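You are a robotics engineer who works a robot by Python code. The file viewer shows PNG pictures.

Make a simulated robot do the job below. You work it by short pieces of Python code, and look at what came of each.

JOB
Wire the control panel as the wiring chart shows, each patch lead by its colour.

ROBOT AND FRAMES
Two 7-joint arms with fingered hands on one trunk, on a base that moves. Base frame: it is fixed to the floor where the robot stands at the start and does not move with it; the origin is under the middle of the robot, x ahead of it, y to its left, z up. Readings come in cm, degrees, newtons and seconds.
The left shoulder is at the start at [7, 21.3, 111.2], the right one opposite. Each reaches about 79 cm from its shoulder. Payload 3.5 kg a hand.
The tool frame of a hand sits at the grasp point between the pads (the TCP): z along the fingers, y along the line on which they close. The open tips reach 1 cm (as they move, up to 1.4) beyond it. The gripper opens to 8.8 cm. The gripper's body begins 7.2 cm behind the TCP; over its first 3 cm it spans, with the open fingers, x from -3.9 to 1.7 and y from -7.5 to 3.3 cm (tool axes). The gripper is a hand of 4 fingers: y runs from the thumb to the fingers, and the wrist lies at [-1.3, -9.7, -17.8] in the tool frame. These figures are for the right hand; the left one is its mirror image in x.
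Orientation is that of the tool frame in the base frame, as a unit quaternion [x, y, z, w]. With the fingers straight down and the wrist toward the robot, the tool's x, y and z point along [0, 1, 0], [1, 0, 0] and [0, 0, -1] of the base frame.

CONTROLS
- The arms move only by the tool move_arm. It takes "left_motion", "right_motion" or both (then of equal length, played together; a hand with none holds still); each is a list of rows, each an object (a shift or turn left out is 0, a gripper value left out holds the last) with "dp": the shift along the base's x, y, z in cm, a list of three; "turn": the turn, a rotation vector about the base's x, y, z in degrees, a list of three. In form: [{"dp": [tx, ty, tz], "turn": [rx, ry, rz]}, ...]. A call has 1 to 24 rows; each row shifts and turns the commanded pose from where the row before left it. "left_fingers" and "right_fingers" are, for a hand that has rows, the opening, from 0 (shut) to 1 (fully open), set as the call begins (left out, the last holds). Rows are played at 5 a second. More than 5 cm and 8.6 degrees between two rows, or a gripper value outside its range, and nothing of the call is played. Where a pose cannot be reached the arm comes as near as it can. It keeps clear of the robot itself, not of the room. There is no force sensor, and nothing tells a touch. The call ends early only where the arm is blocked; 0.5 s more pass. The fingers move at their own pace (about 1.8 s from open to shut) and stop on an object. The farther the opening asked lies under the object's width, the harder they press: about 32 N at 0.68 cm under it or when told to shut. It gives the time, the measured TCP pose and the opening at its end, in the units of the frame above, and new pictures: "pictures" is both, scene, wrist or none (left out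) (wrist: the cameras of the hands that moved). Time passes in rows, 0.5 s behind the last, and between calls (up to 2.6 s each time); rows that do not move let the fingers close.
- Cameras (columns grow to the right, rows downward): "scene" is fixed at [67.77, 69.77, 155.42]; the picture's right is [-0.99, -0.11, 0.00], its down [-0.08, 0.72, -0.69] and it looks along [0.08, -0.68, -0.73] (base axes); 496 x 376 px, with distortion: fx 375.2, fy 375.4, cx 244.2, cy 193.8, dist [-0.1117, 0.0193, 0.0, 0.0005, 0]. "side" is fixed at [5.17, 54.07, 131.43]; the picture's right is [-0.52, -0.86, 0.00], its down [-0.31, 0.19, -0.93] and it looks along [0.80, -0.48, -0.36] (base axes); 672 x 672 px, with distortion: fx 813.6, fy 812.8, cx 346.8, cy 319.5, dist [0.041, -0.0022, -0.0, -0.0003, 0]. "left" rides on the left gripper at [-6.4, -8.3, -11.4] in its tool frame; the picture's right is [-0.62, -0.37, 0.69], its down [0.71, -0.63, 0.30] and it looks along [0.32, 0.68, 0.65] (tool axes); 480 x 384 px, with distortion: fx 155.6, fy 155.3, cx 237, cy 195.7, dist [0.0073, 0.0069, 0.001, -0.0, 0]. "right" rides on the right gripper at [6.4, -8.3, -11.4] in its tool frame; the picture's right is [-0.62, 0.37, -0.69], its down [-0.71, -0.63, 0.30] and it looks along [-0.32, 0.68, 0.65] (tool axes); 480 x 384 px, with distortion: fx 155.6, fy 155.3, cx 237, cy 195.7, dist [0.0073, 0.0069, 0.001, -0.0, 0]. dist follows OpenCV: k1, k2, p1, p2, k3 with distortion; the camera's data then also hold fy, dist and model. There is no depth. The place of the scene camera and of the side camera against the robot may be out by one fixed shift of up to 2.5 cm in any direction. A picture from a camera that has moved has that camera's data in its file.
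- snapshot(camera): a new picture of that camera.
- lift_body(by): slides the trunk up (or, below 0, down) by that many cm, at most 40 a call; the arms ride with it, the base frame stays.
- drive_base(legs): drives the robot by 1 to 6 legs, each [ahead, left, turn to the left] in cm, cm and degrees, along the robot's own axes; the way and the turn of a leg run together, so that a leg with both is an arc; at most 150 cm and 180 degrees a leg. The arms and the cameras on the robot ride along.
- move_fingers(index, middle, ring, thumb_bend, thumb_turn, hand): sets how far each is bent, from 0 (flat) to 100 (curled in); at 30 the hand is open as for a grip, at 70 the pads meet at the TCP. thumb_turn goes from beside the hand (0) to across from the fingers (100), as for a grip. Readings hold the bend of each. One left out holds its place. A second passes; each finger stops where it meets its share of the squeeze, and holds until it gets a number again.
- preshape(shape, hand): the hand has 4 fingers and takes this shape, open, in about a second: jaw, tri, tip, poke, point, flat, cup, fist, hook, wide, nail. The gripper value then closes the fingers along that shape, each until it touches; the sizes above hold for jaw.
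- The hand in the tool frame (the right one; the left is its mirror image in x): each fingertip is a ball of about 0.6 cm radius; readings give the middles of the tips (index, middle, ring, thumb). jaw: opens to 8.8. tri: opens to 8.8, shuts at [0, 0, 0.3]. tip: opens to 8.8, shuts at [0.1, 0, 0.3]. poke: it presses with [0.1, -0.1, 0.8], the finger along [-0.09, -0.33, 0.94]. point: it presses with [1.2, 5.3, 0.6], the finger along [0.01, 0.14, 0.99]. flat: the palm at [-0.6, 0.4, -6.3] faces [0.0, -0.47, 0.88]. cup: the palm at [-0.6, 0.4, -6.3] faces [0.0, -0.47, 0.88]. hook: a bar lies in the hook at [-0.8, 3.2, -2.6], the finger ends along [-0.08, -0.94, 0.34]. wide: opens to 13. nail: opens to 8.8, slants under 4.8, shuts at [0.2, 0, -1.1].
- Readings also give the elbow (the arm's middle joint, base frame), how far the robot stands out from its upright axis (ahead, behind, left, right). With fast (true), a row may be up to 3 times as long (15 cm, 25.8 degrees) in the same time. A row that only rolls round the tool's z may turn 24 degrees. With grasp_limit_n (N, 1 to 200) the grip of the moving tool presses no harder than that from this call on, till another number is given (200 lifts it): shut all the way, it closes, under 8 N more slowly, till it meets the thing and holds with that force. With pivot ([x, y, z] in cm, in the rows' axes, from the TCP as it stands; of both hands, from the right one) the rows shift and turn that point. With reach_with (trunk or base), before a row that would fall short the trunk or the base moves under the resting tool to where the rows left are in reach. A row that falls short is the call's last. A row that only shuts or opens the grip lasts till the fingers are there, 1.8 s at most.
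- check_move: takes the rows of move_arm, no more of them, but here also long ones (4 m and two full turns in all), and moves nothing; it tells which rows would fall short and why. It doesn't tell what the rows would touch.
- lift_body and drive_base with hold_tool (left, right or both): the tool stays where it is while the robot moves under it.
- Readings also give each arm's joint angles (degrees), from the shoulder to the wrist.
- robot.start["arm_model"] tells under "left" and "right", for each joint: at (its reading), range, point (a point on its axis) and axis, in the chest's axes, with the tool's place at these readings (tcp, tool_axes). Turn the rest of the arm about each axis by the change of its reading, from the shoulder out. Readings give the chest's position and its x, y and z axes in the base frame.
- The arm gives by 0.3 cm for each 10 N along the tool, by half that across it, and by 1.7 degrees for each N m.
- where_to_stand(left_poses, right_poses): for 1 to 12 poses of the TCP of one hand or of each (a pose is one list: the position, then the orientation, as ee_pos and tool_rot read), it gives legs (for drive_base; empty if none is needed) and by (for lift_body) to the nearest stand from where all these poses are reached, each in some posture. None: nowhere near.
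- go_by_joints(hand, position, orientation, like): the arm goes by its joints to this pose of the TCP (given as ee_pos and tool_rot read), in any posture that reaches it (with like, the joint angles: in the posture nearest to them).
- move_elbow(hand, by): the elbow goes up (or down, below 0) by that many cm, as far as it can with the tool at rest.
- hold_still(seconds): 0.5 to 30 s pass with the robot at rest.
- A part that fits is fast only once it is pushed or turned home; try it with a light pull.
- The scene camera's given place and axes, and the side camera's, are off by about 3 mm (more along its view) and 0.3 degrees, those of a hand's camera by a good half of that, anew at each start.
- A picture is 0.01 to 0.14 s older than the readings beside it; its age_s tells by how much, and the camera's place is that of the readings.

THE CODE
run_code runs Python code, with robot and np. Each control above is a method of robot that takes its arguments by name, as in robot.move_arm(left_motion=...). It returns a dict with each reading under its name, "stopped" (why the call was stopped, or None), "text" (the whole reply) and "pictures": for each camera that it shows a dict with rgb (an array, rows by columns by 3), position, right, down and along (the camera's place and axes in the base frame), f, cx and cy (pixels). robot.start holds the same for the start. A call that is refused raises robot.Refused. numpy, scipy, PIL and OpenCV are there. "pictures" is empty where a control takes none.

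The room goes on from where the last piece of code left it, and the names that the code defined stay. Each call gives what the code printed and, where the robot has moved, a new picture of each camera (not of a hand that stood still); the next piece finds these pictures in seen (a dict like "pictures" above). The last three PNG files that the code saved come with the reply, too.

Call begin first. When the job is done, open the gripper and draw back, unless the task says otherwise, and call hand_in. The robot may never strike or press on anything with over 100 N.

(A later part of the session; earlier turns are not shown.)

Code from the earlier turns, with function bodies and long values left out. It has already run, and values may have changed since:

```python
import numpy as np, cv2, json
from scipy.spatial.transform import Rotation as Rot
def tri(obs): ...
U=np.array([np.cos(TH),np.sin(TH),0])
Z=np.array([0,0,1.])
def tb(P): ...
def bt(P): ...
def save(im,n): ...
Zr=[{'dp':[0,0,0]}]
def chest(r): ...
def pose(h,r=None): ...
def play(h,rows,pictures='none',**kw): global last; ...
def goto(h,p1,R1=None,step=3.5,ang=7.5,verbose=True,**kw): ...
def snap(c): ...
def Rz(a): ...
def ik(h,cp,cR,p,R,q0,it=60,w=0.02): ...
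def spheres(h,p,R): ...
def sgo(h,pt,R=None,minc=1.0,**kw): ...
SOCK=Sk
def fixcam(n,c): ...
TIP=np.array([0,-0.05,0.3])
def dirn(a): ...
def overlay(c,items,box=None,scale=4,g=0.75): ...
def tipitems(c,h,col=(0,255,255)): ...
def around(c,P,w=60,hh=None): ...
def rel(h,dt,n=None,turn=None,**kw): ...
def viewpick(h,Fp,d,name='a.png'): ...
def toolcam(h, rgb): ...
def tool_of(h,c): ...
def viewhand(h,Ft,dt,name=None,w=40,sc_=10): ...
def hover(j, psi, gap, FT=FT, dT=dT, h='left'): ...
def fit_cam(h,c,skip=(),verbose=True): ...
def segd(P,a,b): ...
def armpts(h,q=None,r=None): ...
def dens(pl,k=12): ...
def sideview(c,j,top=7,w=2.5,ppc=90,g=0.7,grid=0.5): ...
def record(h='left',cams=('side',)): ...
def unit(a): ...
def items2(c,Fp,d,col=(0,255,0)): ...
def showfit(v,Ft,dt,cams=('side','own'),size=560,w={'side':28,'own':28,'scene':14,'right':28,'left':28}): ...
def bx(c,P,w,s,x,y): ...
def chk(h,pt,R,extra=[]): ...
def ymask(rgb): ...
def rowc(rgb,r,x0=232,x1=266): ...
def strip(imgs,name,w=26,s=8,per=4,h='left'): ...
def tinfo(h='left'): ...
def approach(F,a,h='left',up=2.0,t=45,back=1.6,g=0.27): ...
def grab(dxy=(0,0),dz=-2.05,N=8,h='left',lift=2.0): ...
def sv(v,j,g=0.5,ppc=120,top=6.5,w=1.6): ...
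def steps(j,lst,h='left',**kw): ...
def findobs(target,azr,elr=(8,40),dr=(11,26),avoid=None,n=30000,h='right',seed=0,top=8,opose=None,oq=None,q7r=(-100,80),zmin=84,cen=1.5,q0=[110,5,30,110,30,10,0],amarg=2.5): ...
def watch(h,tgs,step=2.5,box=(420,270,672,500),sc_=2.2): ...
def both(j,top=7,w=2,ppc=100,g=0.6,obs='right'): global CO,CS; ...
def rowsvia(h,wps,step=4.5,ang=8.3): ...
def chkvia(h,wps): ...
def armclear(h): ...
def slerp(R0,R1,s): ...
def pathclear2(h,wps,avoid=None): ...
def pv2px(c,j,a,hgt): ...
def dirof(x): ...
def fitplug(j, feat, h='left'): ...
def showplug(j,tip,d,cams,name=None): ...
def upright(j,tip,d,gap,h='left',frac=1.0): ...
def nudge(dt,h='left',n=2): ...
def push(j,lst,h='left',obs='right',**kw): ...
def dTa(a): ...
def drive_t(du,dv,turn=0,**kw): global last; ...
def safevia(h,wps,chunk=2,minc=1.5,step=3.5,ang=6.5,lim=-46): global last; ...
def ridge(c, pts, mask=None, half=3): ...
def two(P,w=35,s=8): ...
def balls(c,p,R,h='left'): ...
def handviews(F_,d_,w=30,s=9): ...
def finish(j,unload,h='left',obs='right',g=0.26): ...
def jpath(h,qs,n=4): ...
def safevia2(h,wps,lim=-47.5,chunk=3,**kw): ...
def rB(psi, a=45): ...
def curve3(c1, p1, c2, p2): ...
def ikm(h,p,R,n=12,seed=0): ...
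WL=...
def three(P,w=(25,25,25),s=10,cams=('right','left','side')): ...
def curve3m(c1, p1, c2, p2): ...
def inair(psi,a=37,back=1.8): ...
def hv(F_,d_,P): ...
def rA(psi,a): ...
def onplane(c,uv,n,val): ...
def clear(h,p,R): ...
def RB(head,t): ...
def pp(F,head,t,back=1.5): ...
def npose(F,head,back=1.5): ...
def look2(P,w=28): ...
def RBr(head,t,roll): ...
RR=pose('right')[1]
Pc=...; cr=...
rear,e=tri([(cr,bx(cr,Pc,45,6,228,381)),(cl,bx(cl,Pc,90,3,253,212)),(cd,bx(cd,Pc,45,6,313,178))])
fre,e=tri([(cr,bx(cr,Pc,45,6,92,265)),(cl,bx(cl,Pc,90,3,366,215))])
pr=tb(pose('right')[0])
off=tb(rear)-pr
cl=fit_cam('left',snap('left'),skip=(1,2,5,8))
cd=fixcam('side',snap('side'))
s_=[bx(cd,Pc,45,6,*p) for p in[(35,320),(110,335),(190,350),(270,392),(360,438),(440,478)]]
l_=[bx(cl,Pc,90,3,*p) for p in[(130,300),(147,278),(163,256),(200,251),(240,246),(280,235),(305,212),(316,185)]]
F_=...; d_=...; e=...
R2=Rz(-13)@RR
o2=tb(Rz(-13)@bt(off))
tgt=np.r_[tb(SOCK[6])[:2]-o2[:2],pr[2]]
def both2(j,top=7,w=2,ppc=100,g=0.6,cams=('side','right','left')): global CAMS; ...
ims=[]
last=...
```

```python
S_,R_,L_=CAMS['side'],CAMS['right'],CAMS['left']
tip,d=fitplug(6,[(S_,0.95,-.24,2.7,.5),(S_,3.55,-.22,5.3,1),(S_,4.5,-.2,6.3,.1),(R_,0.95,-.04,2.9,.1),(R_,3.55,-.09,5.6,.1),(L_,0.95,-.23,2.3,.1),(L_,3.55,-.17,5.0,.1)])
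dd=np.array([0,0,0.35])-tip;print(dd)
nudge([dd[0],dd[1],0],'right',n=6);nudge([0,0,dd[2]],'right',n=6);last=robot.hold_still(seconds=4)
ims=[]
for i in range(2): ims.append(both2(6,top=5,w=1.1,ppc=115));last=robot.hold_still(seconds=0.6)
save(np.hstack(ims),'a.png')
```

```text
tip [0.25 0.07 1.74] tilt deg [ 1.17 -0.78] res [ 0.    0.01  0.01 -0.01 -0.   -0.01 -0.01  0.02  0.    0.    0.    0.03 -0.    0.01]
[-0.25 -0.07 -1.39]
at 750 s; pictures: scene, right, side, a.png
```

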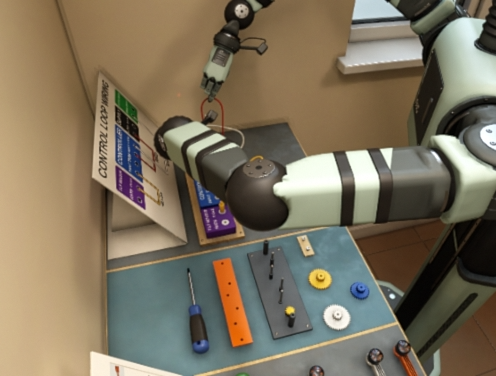

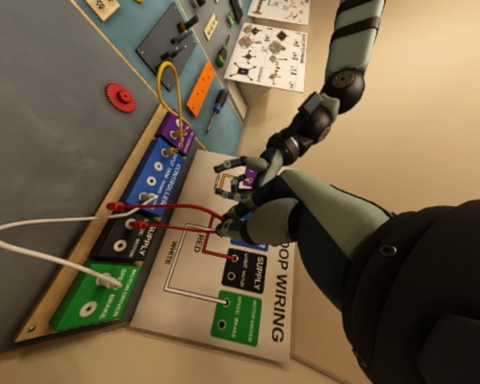

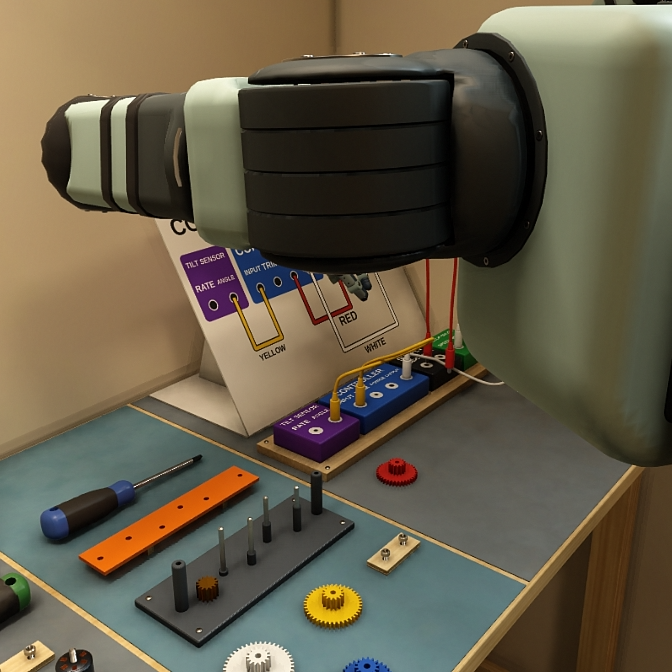

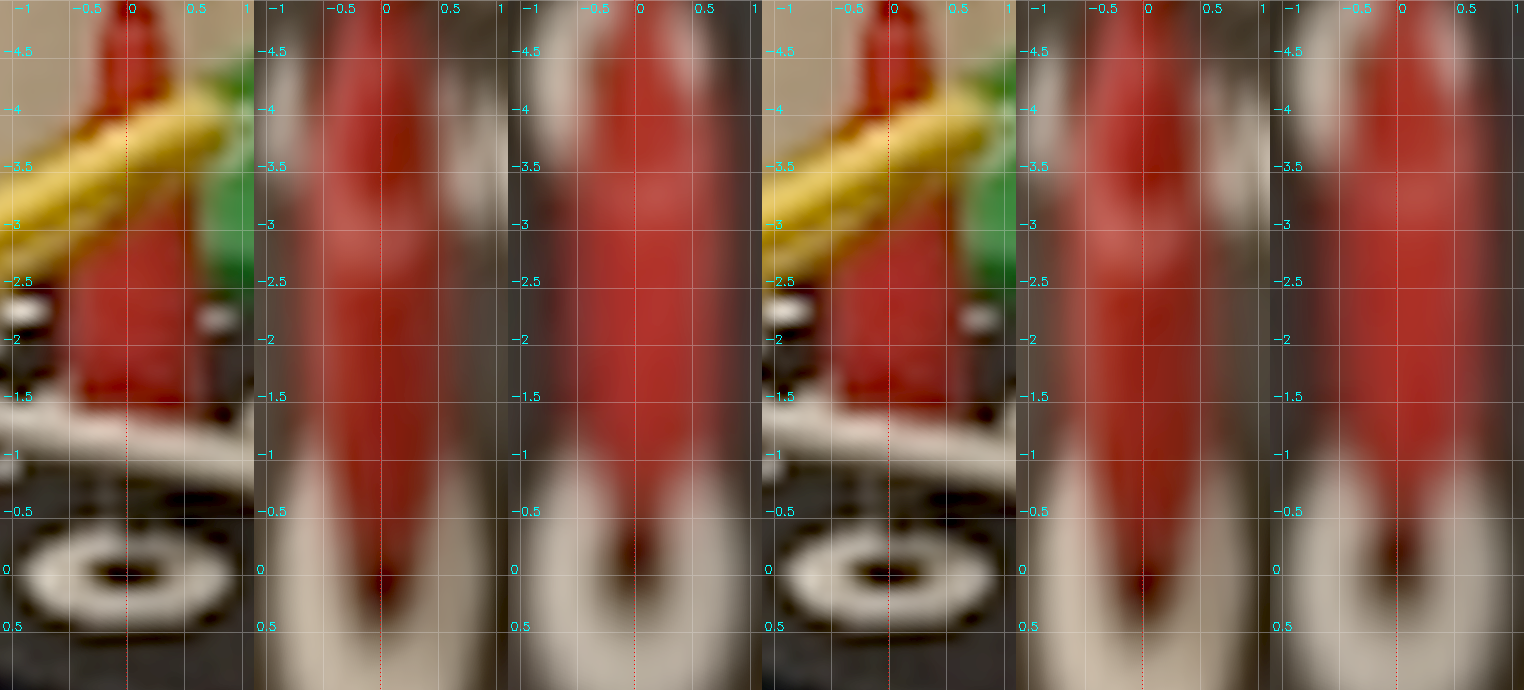

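```python
nudge([0.05,0.03,0],'right',n=2);last=robot.hold_still(seconds=1.5);ims=[]
for dz in(-0.45,-0.4):
    nudge([0,0,dz],'right',n=4);last=robot.hold_still(seconds=0.8);ims.append(both2(6,top=5,w=1.1,ppc=115))
save(np.hstack(ims),'a.png')
```

```text
at 760 s; pictures: scene, right, side, a.png
```

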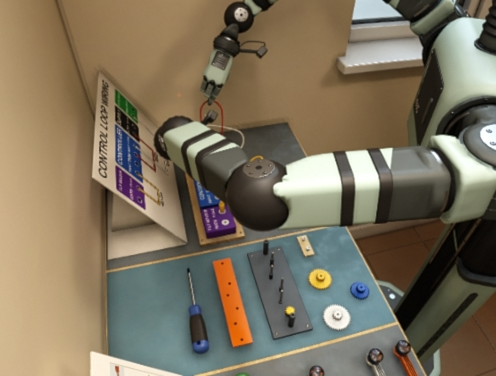

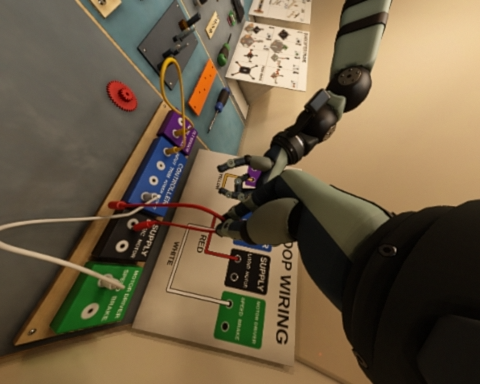

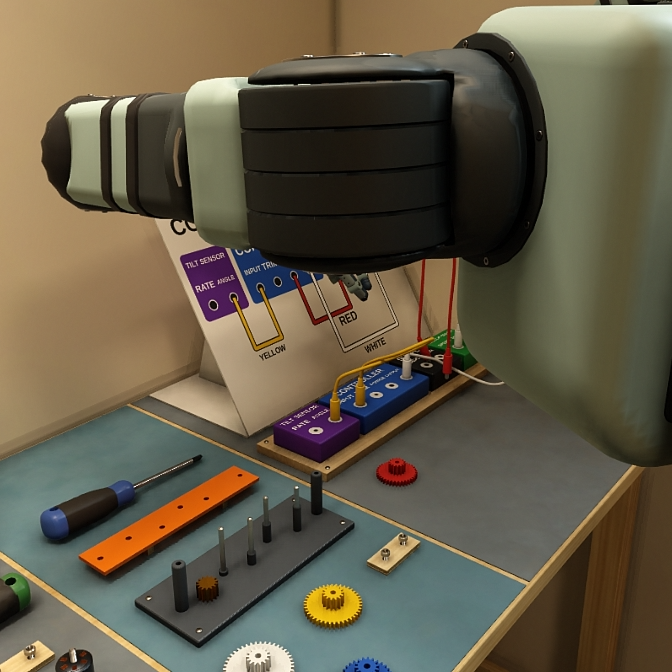

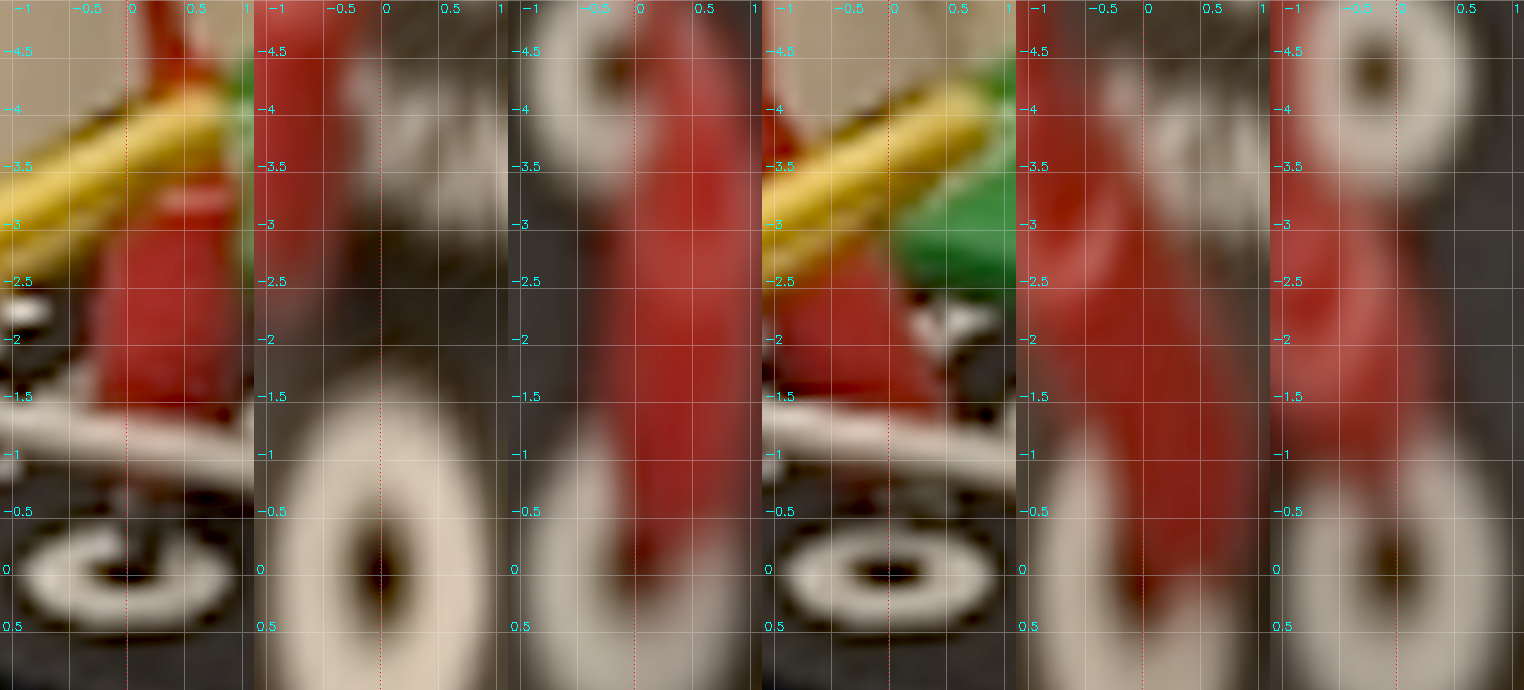

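```python
nudge([0,0,1.3],'right',n=5);last=robot.hold_still(seconds=5);print(tinfo('right'),tb(pose('right')[0]),last['right_joint angles'])
ims=[]
for i in range(2): ims.append(both2(6,top=6,w=1.4,ppc=90));last=robot.hold_still(seconds=0.6)
save(np.hstack(ims),'a.png')
save(np.hstack([overlay(CAMS[n],[],around(CAMS[n],SOCK[6]+bt([-2,0,2.5]),w),270//w,g=.6) for n,w in(('side',45),('right',45),('left',54))]),'b.png')
```

```text
(766.9, 0.0, [0.15, 0.53, 0.35], [0.03, -0.6, 0.44]) [ 75.37 -39.1  104.73] [129.5, 5.8, -6.6, 84.7, -46.7, -23.3, -82.6]
at 771 s; pictures: scene, right, side, a.png, b.png
```

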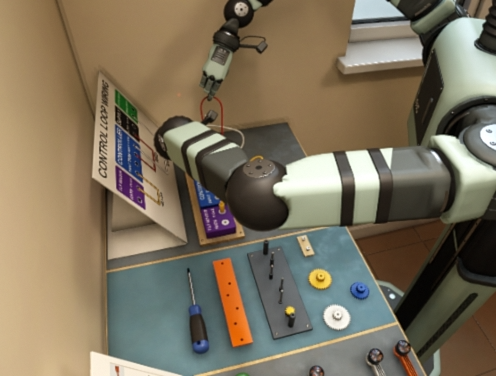

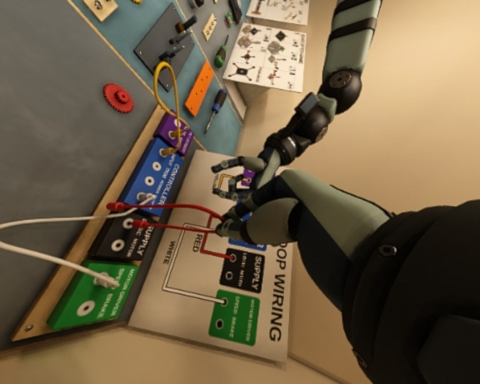

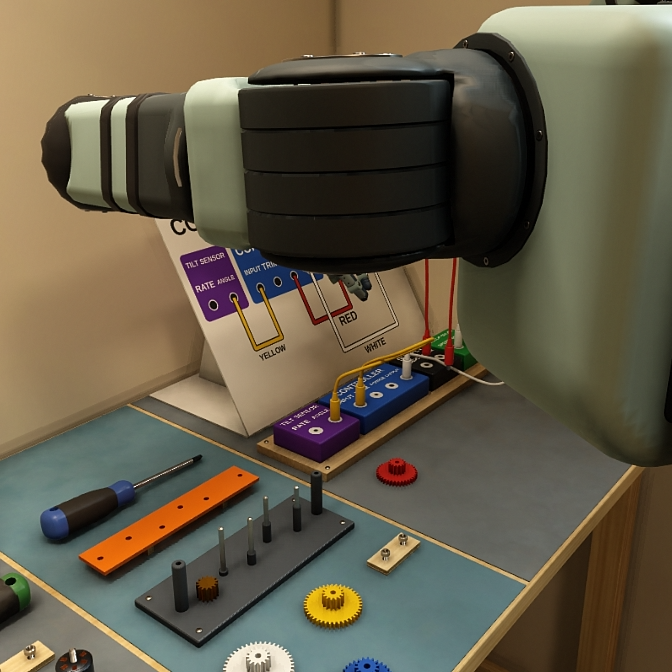

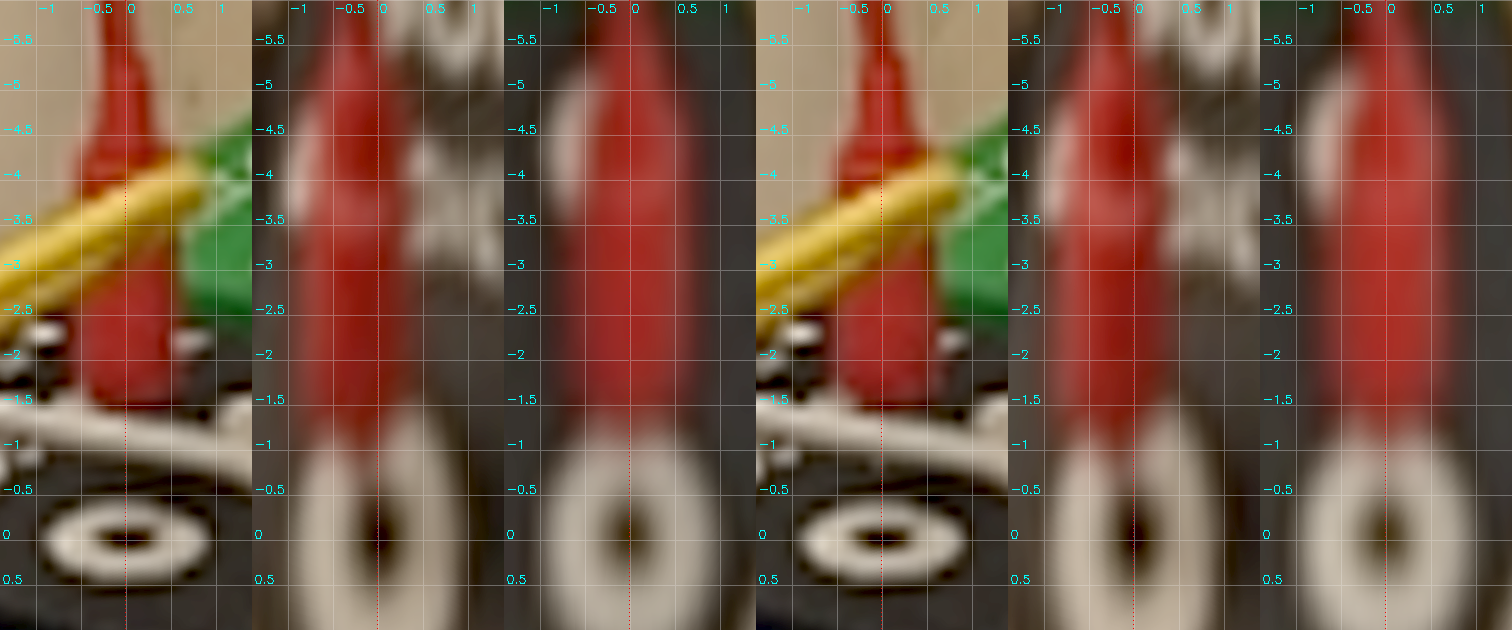

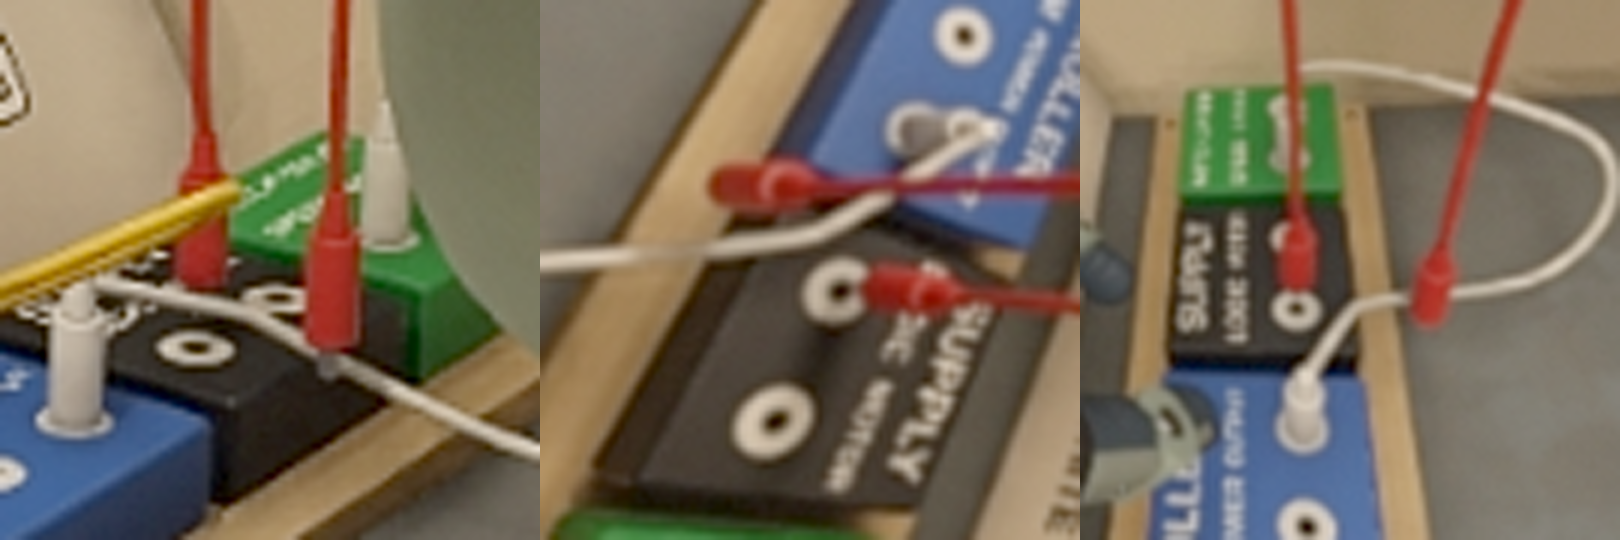

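```python
import inspect
im=both2(6,top=9,w=3,ppc=60)
save(im,'a.png')
c=snap('side');save(c['rgb'],'b.png')
c=snap('right');save(cv2.resize(c['rgb'],None,fx=2,fy=2,interpolation=cv2.INTER_CUBIC),'c.png')
```

```text
at 771 s; pictures: a.png, b.png, c.png
```

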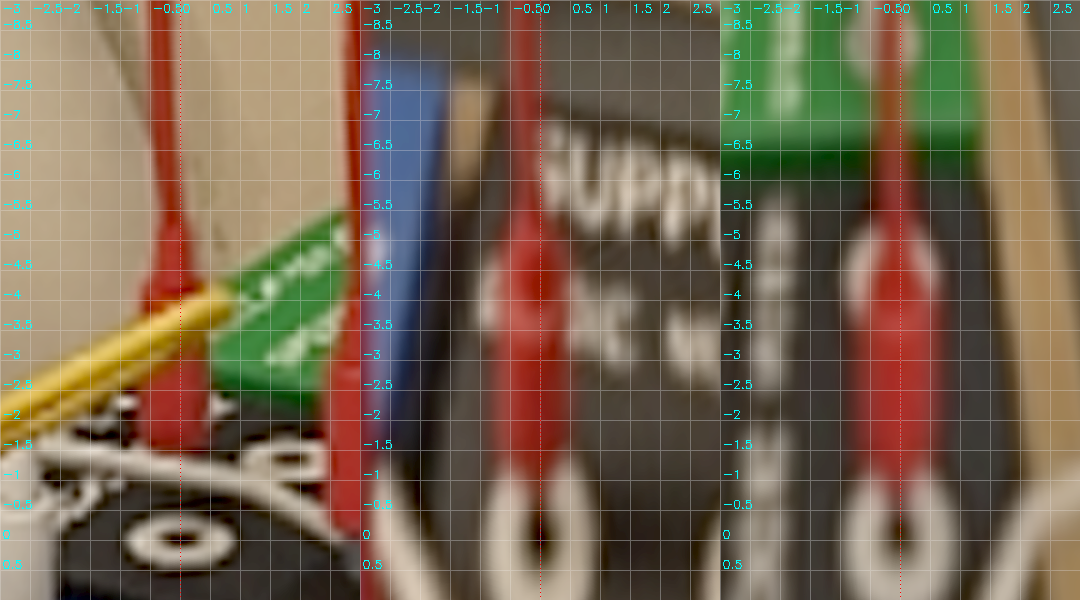

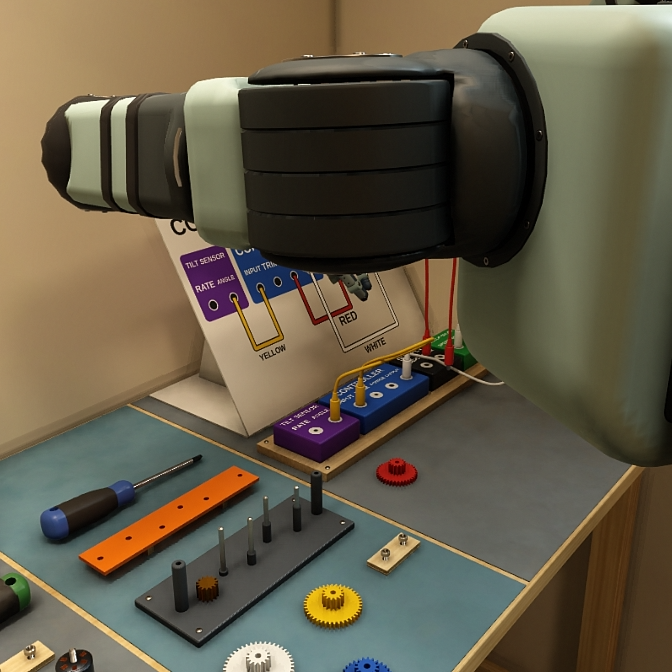

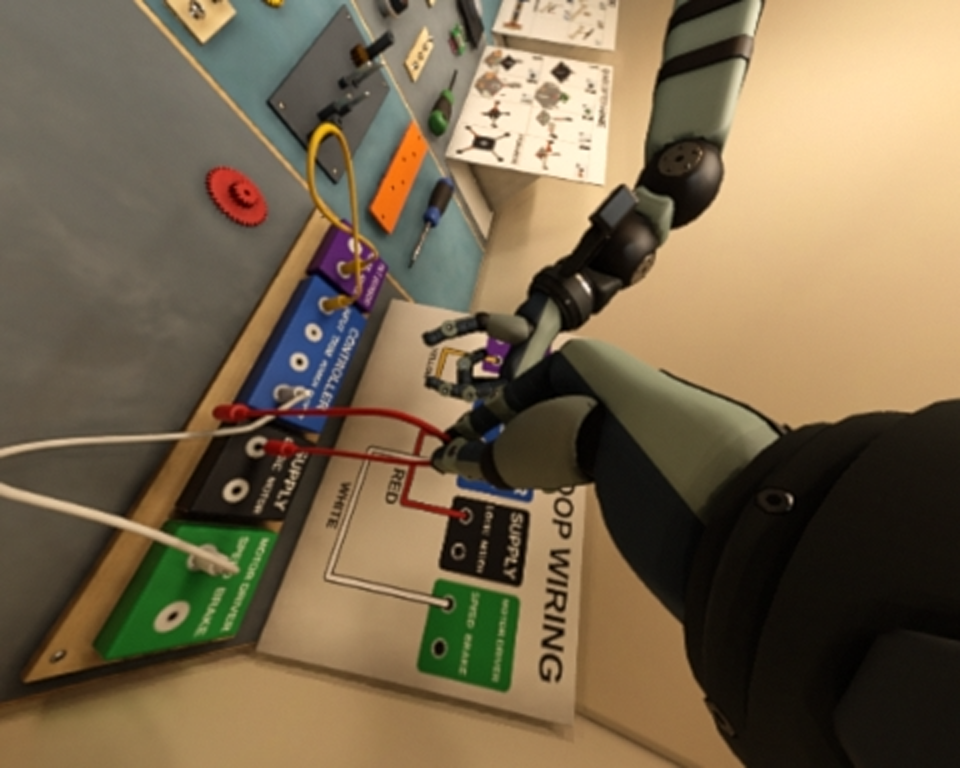

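```python
tip,d=fitplug(6,[(CAMS['side'],0.95,-0.12,1.72,1),(CAMS['side'],4.5,-0.17,5.2,1),(CAMS['right'],3.55,-0.17,4.3,0.05),(CAMS['right'],0.95,-0.1,1.7,0.05),(CAMS['left'],3.55,-0.03,4.3,0.05),(CAMS['left'],0.95,-0.02,1.7,0.05)])
a=37;d_=dTa(a);F_=TIP+1.8*d_
for psi in (35,40,45):
    ph,Rh=hover(6,psi,0,F_,d_)
    hd=tb(Rz(psi)@(-U))
    wps=[(ph+tip-hd*3.5+[0,0,3],Rh),(ph+tip-hd*2.5,Rh),(ph+tip,Rh),(ph+[0,0,-2.5],Rh)]
    print(psi,ph,chkvia('left',wps),pathclear2('left',wps[:3]),pathclear2('left',wps[:3],avoid=WL)['lead'])
print(tb(pose('left')[0]),last['left_joint angles'],last['left_finger_gap'])
```

```text
tip [0.05 0.08 0.78] tilt deg [-0.03 -1.87] res [ 0.02 -0.02  0.01  0.02 -0.01  0.01 -0.    0.01 -0.01 -0.01 -0.02 -0.01]
35 [ 77.46 -39.86  86.87] every row is in reach {'table': 6.8, 'panel': 2.9, 'wall': 15.5, 'back': 17.0, 'chart': 5.3, 'posts': 19.5, 'chart2': 32.1, 'other': 4.2} 1.0
40 [ 77.45 -39.85  86.87] every row is in reach {'table': 6.8, 'panel': 2.9, 'wall': 15.6, 'back': 17.0, 'chart': 5.5, 'posts': 18.6, 'chart2': 32.1, 'other': 4.1} 0.9
45 [ 77.45 -39.83  86.87] every row is in reach {'table': 6.8, 'panel': 2.9, 'wall': 15.8, 'back': 17.0, 'chart': 5.9, 'posts': 17.9, 'chart2': 32.1, 'other': 3.9} 0.9
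[ 80.9  -30.37  97.06] [83.9, 22.5, 83.4, 67.7, 32.2, -16.9, -56.0] 2.53
at 771 s; pictures: scene, side
```

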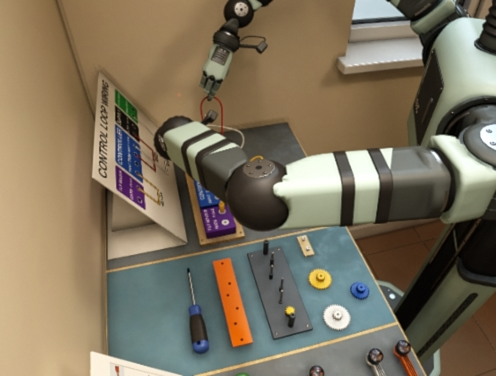

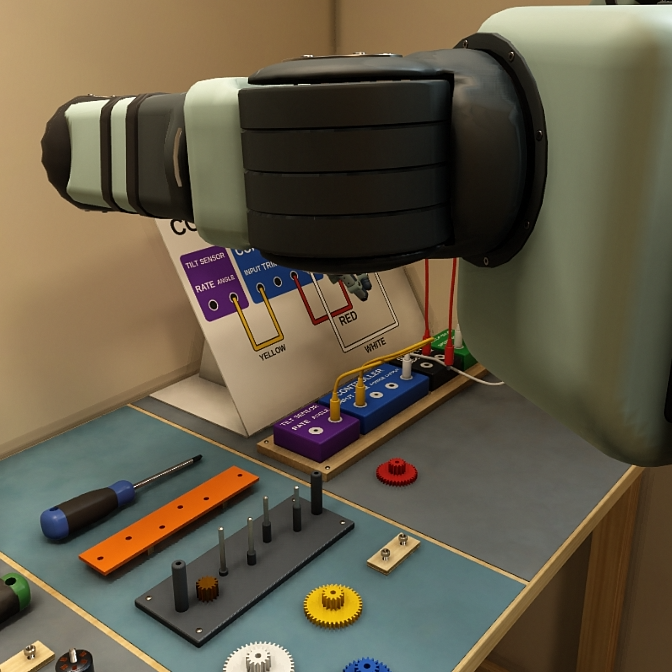

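```python
psi=40;ph,Rh=hover(6,psi,0,F_,d_);hd=tb(Rz(psi)@(-U))
sgo('left',ph+tip-hd*3.0+[0,0,4],Rh)
sgo('left',ph+tip-hd*2.5+[0,0,0.3],Rh,step=1.5)
play('left',Zr*2)
cl=fit_cam('left',snap('left'),skip=(1,2,5,8));pt_,Rt_=tool_of('left',cl);print(tb(pt_)-tb(pose('left')[0]),Rot.from_matrix(Rt_@pose('left')[1].T).as_rotvec(degrees=True))
save(both2(6,top=8,w=3.5,ppc=60),'a.png')
save(hv(F_,d_,SOCK[6]+3*Z),'b.png')
print(tb(pose('right')[0]),tinfo('right'),tinfo('left'))
```

```text
left at [ 80.03 -38.    91.69] err [-0.24  0.16 -0.03] [-0.21 -0.03  0.17] q [77.5, 6.9, 81.6, 51.1, 25.7, -9.0, -51.0] elbow [ 72.74   2.28 116.31] gap 2.53
left at [ 79.42 -38.    88.06] err [-0.01 -0.16 -0.1 ] [0.34 0.21 0.14] q [72.9, 5.1, 81.6, 47.0, 22.4, -9.1, -54.5] elbow [ 72.11   1.8  113.67] gap 2.53
left sockets [4] corr [-0.03 -0.06  0.05  0.02 -0.01  0.  ] cost 0.4
[0.01 0.13 0.01] [-0.01 -0.04  0.17]
[ 75.35 -39.15 104.73] (775.0, 0.0, [0.15, 0.53, 0.35], [0.03, -0.6, 0.44]) (775.0, 2.53, [-0.08, 1.87, 0.36], [-0.04, -1.88, 0.18])
at 775 s; pictures: scene, left, side, a.png, b.png
```

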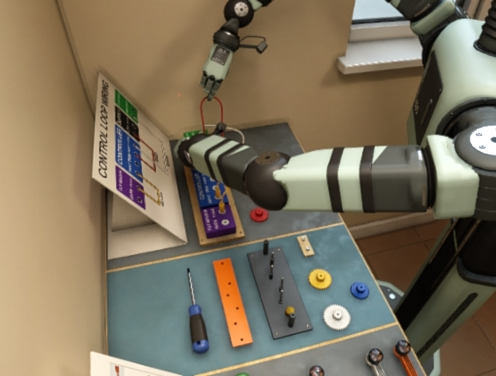

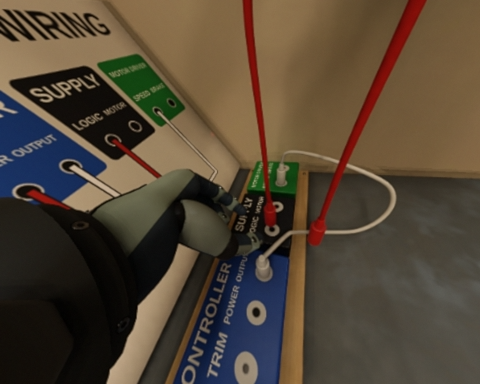

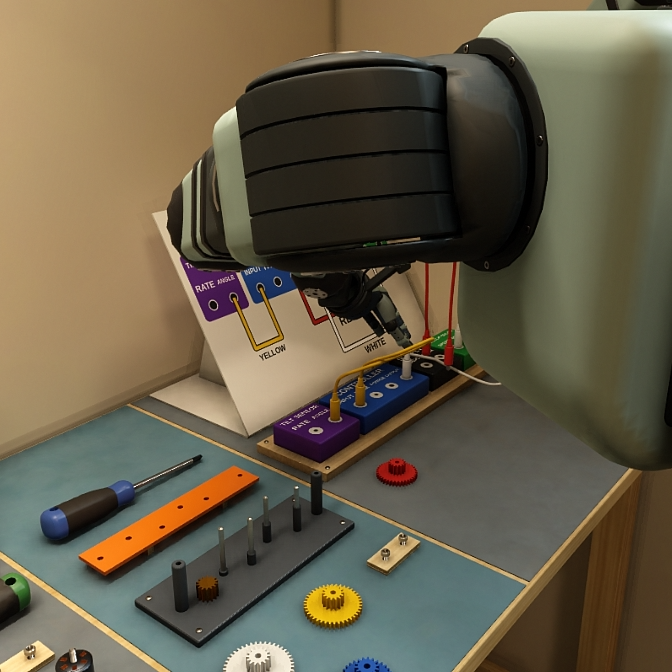

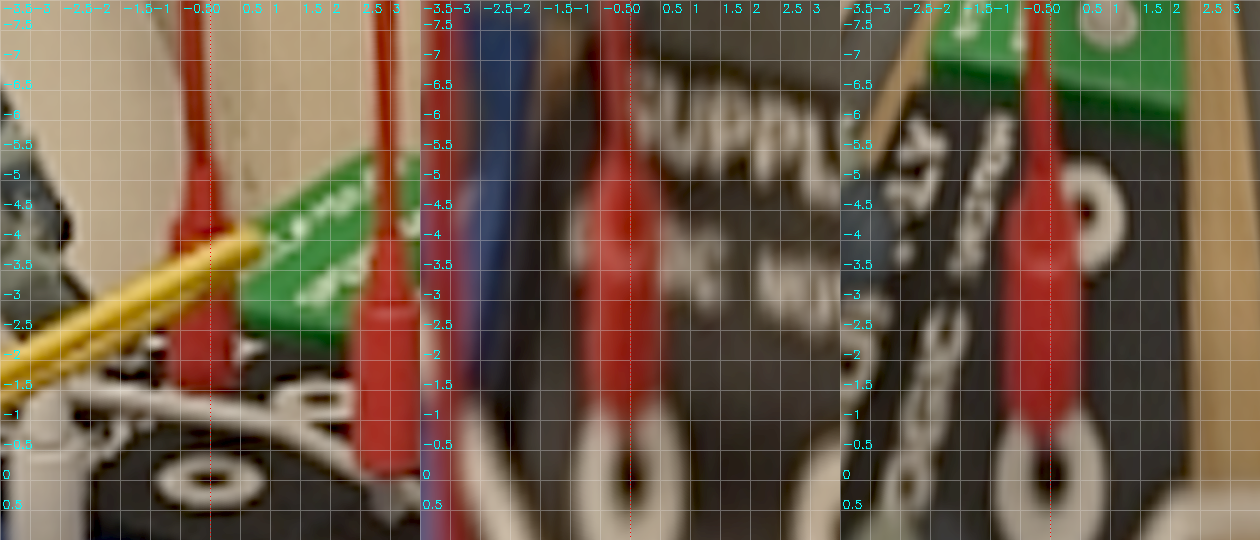

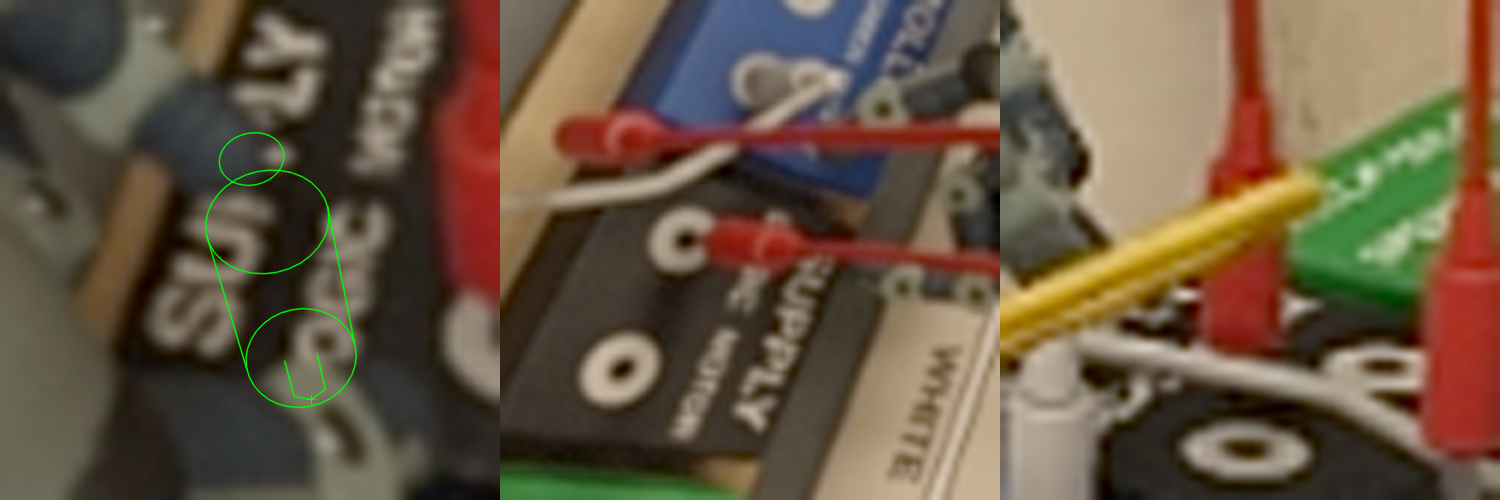

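```python
tip,d=fitplug(6,[(CAMS['side'],0.95,-0.15,1.72,1),(CAMS['side'],4.5,-0.17,5.2,1),(CAMS['right'],3.55,-0.17,4.3,0.05),(CAMS['right'],0.95,-0.1,1.7,0.05),(CAMS['left'],3.55,-0.12,4.3,0.05),(CAMS['left'],0.95,-0.12,1.7,0.05)])
print('cam',tb(CAMS['left']['position']),tb(CAMS['right']['position']))
cl=CAMS['left'];cs=CAMS['side']
def lead_pt(c1,uv1,c2,poly2):
    best=None
    for k in range(len(poly2)-1):
        for s in np.linspace(0,1,40):
            uv=np.array(poly2[k])*(1-s)+np.array(poly2[k+1])*s
            P,e=tri([(c1,uv1),(c2,uv)])
            if best is None or sum(e)<best[1]: best=(tb(P),sum(e))
    return best
for uv in [(318,226),(345,160),(380,80),(412,8)]:
    print(uv,lead_pt(cl,uv,cs,[(449,350),(452,300),(455,260),(456,200)]))
```

```text
tip [0.11 0.08 0.78] tilt deg [ 0.62 -1.75] res [ 0.   -0.01 -0.    0.01 -0.01  0.01  0.01  0.01  0.01 -0.01 -0.01 -0.01]
cam [ 75.16 -30.05 100.96] [ 62.5  -42.37 113.04]
(318, 226) (array([ 72.96, -38.53,  88.25]), 0.0)
(345, 160) (array([ 72.81, -38.41,  95.12]), 0.06)
(380, 80) (array([ 72.7 , -38.34,  98.71]), 0.04)
(412, 8) (array([ 72.67, -38.33, 100.28]), 0.08)
at 775 s; pictures: none, as the robot has not moved
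```

```python
corr=tb(pt_)-tb(pose('left')[0]);print(corr)
tgt=ph+tip-corr*0.7
goto('left',bt(tgt),Rh,step=0.8);play('left',Zr*2)
e=tgt-tb(pose('left')[0]);print(e)
if np.linalg.norm(e)>0.08: nudge(e)
save(both2(6,top=8,w=3,ppc=70),'a.png')
save(hv(F_,d_,SOCK[6]+3*Z),'b.png')
print(tb(pose('left')[0]),tinfo('left'))
```

```text
[0.01 0.13 0.01]
left at [ 77.54 -39.79  87.44] err [ 0.02 -0.06  0.2 ] [ 0.16 -0.23  0.06] q [72.2, 1.1, 81.0, 44.4, 22.1, -8.4, -53.3] elbow [ 70.52   0.16 113.55] gap 2.53
[ 0.   -0.06  0.17]
[ 77.55 -39.9   87.73] (777.8, 2.53, [-0.08, 1.87, 0.36], [-0.04, -1.88, 0.18])
at 778 s; pictures: scene, left, side, a.png, b.png
```

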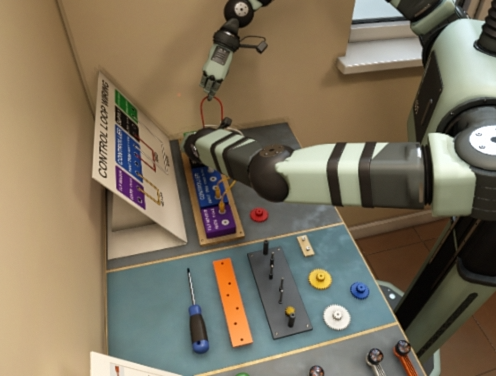

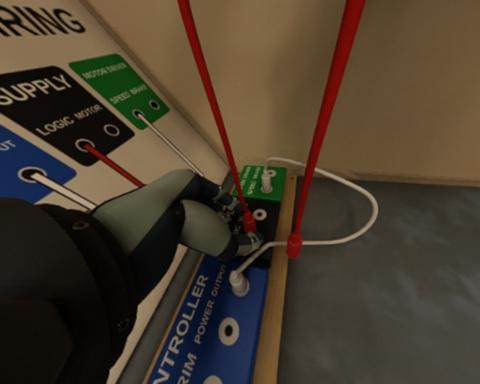

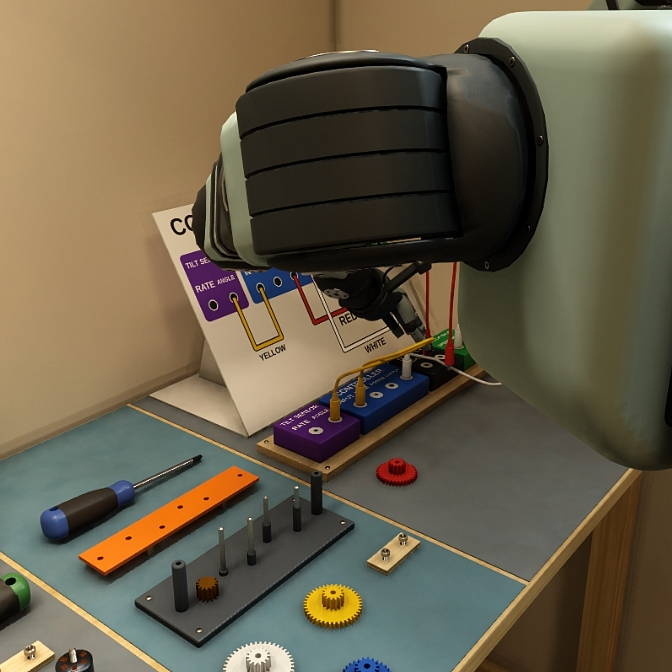

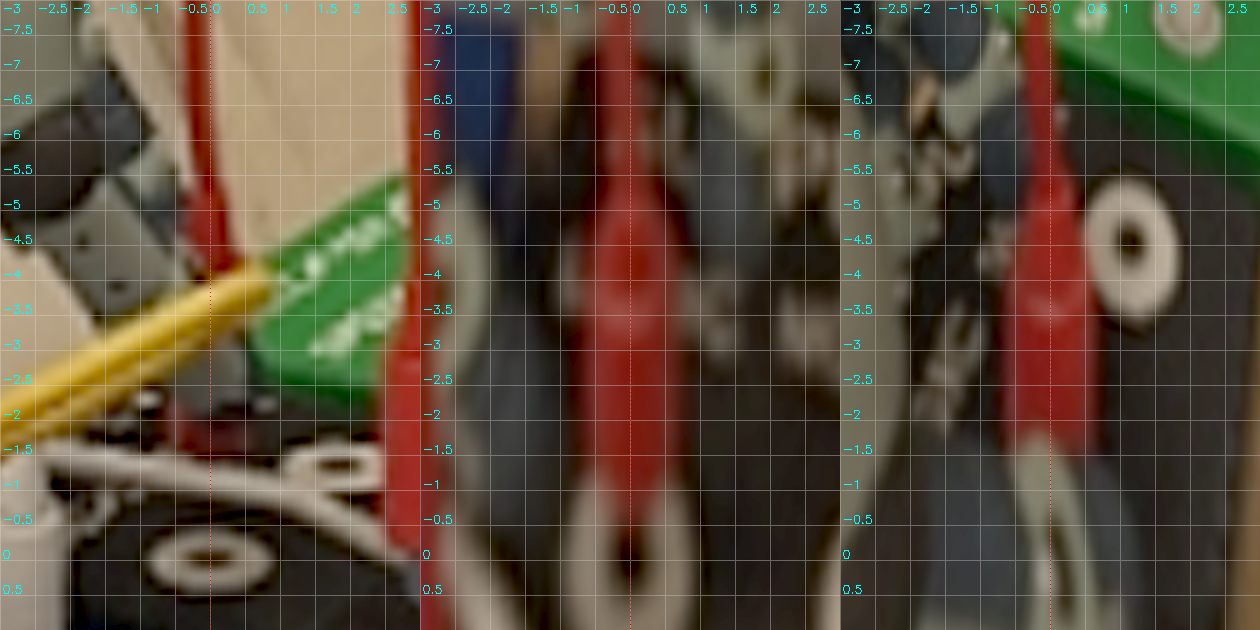

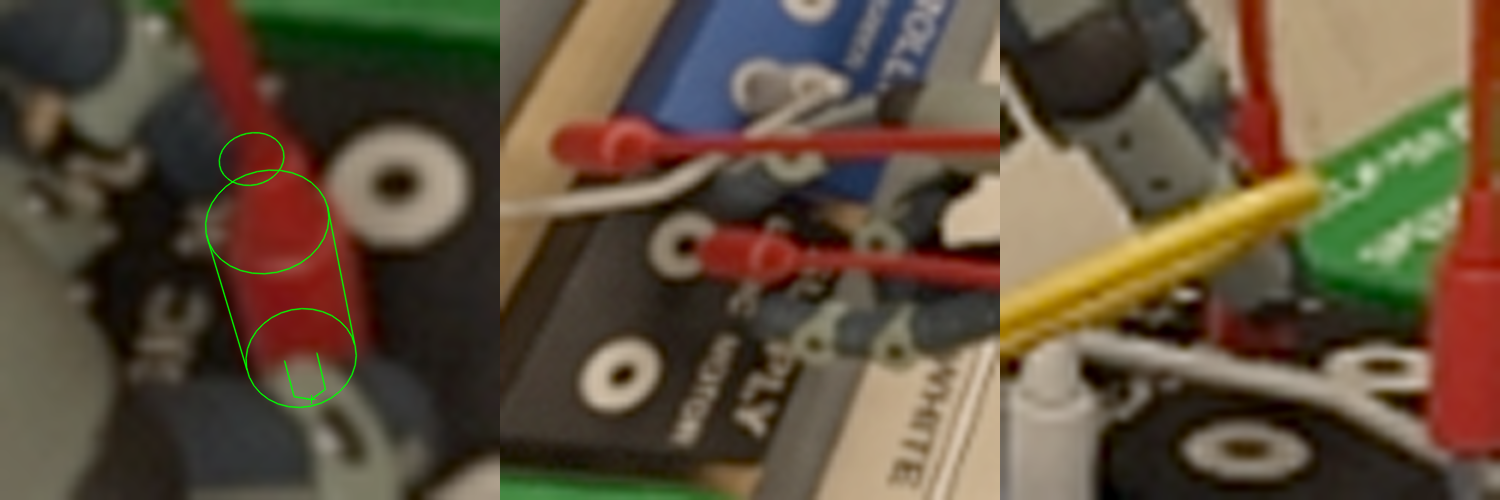

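```python
nudge(hd*0.18);last=robot.hold_still(seconds=1.0)
save(both2(6,top=8,w=3,ppc=70),'a.png')
save(hv(F_,d_,SOCK[6]+3*Z),'b.png')
print(tb(pose('left')[0]),tinfo('left'),tb(pose('right')[0]))
```

```text
[ 77.33 -39.93  87.62] (779.6, 2.53, [-0.08, 1.87, 0.36], [-0.04, -1.88, 0.18]) [ 75.3  -39.14 104.84]
at 780 s; pictures: scene, side, a.png, b.png
```

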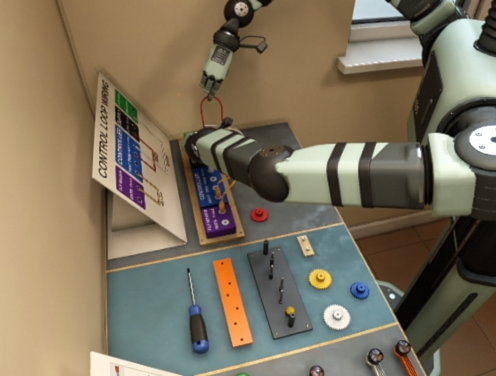

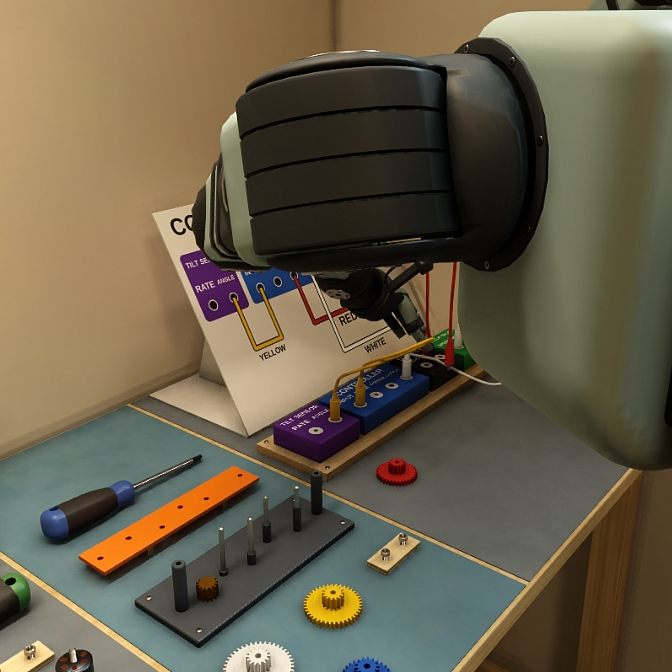

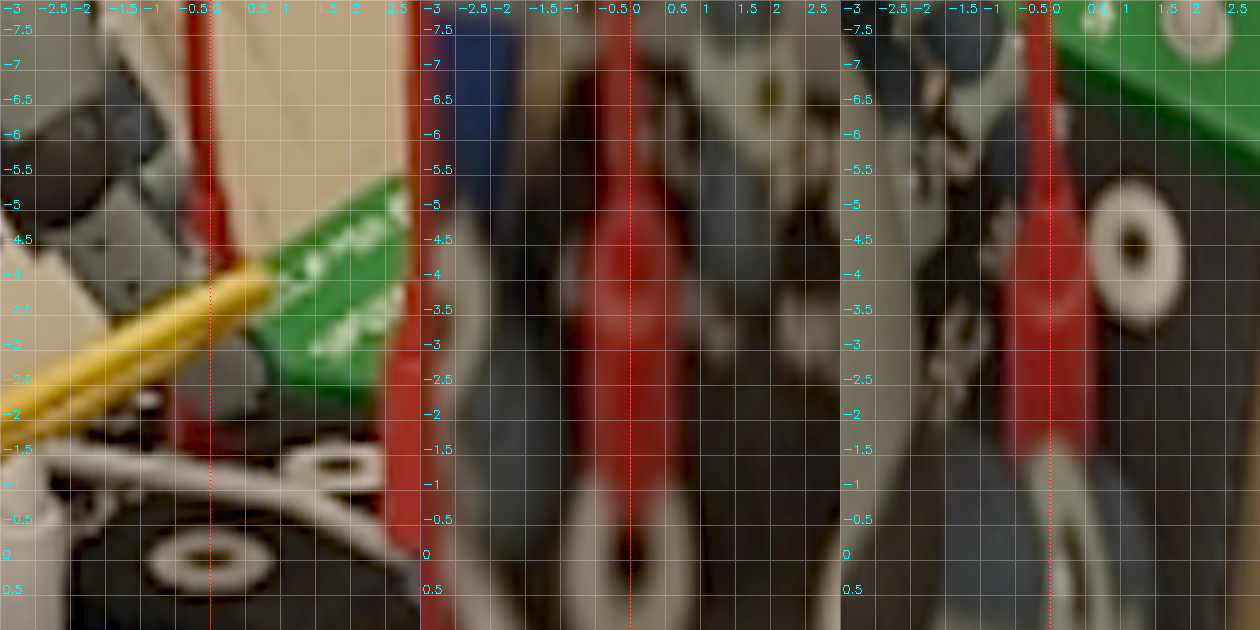

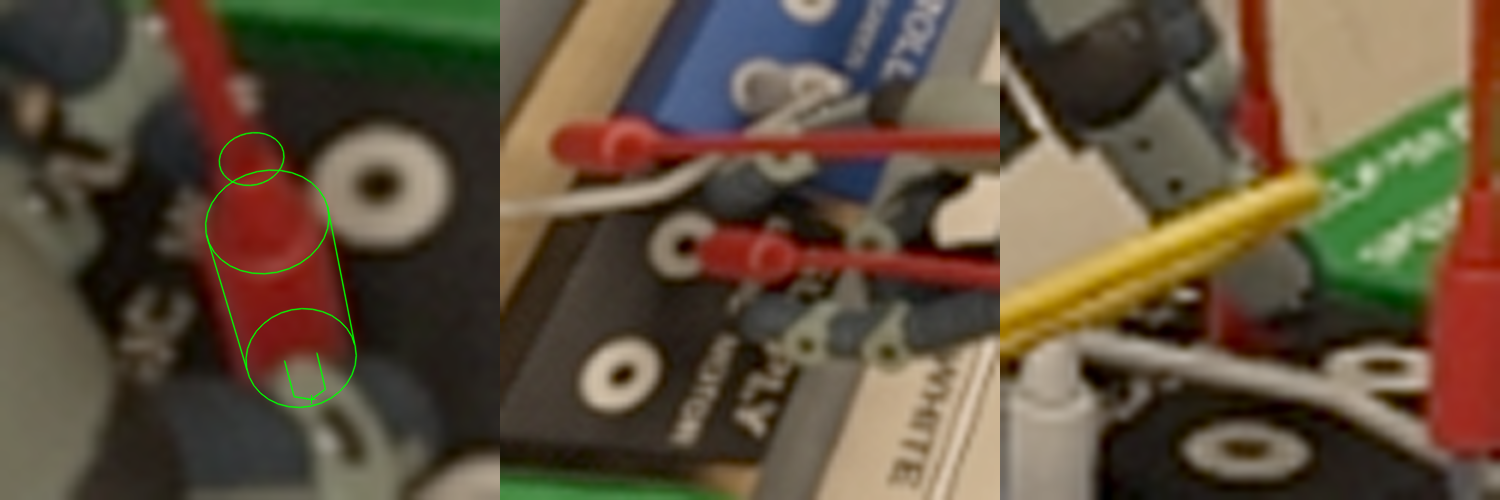

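```python
nudge(-hd*0.04)
play('left',Zr*3,left_fingers=0,grasp_limit_n=8);print(tinfo('left'))
play('left',Zr*3);print(tinfo('left'))
save(both2(6,top=8,w=3,ppc=70),'a.png')
save(hv(F_,d_,SOCK[6]+3*Z),'b.png')
print(tb(pose('left')[0]),tinfo('left'),tb(pose('right')[0]))
```

```text
(782.0, 0.88, [-0.27, 0.83, 0.27], [-0.05, -1.21, 0.2])
(783.1, 0.72, [-0.1, 0.75, 0.37], [-0.05, -1.21, 0.2])
[ 77.34 -39.92  87.63] (783.1, 0.72, [-0.1, 0.75, 0.37], [-0.05, -1.21, 0.2]) [ 75.3  -39.14 104.84]
at 783 s; pictures: scene, left, side, a.png, b.png
```

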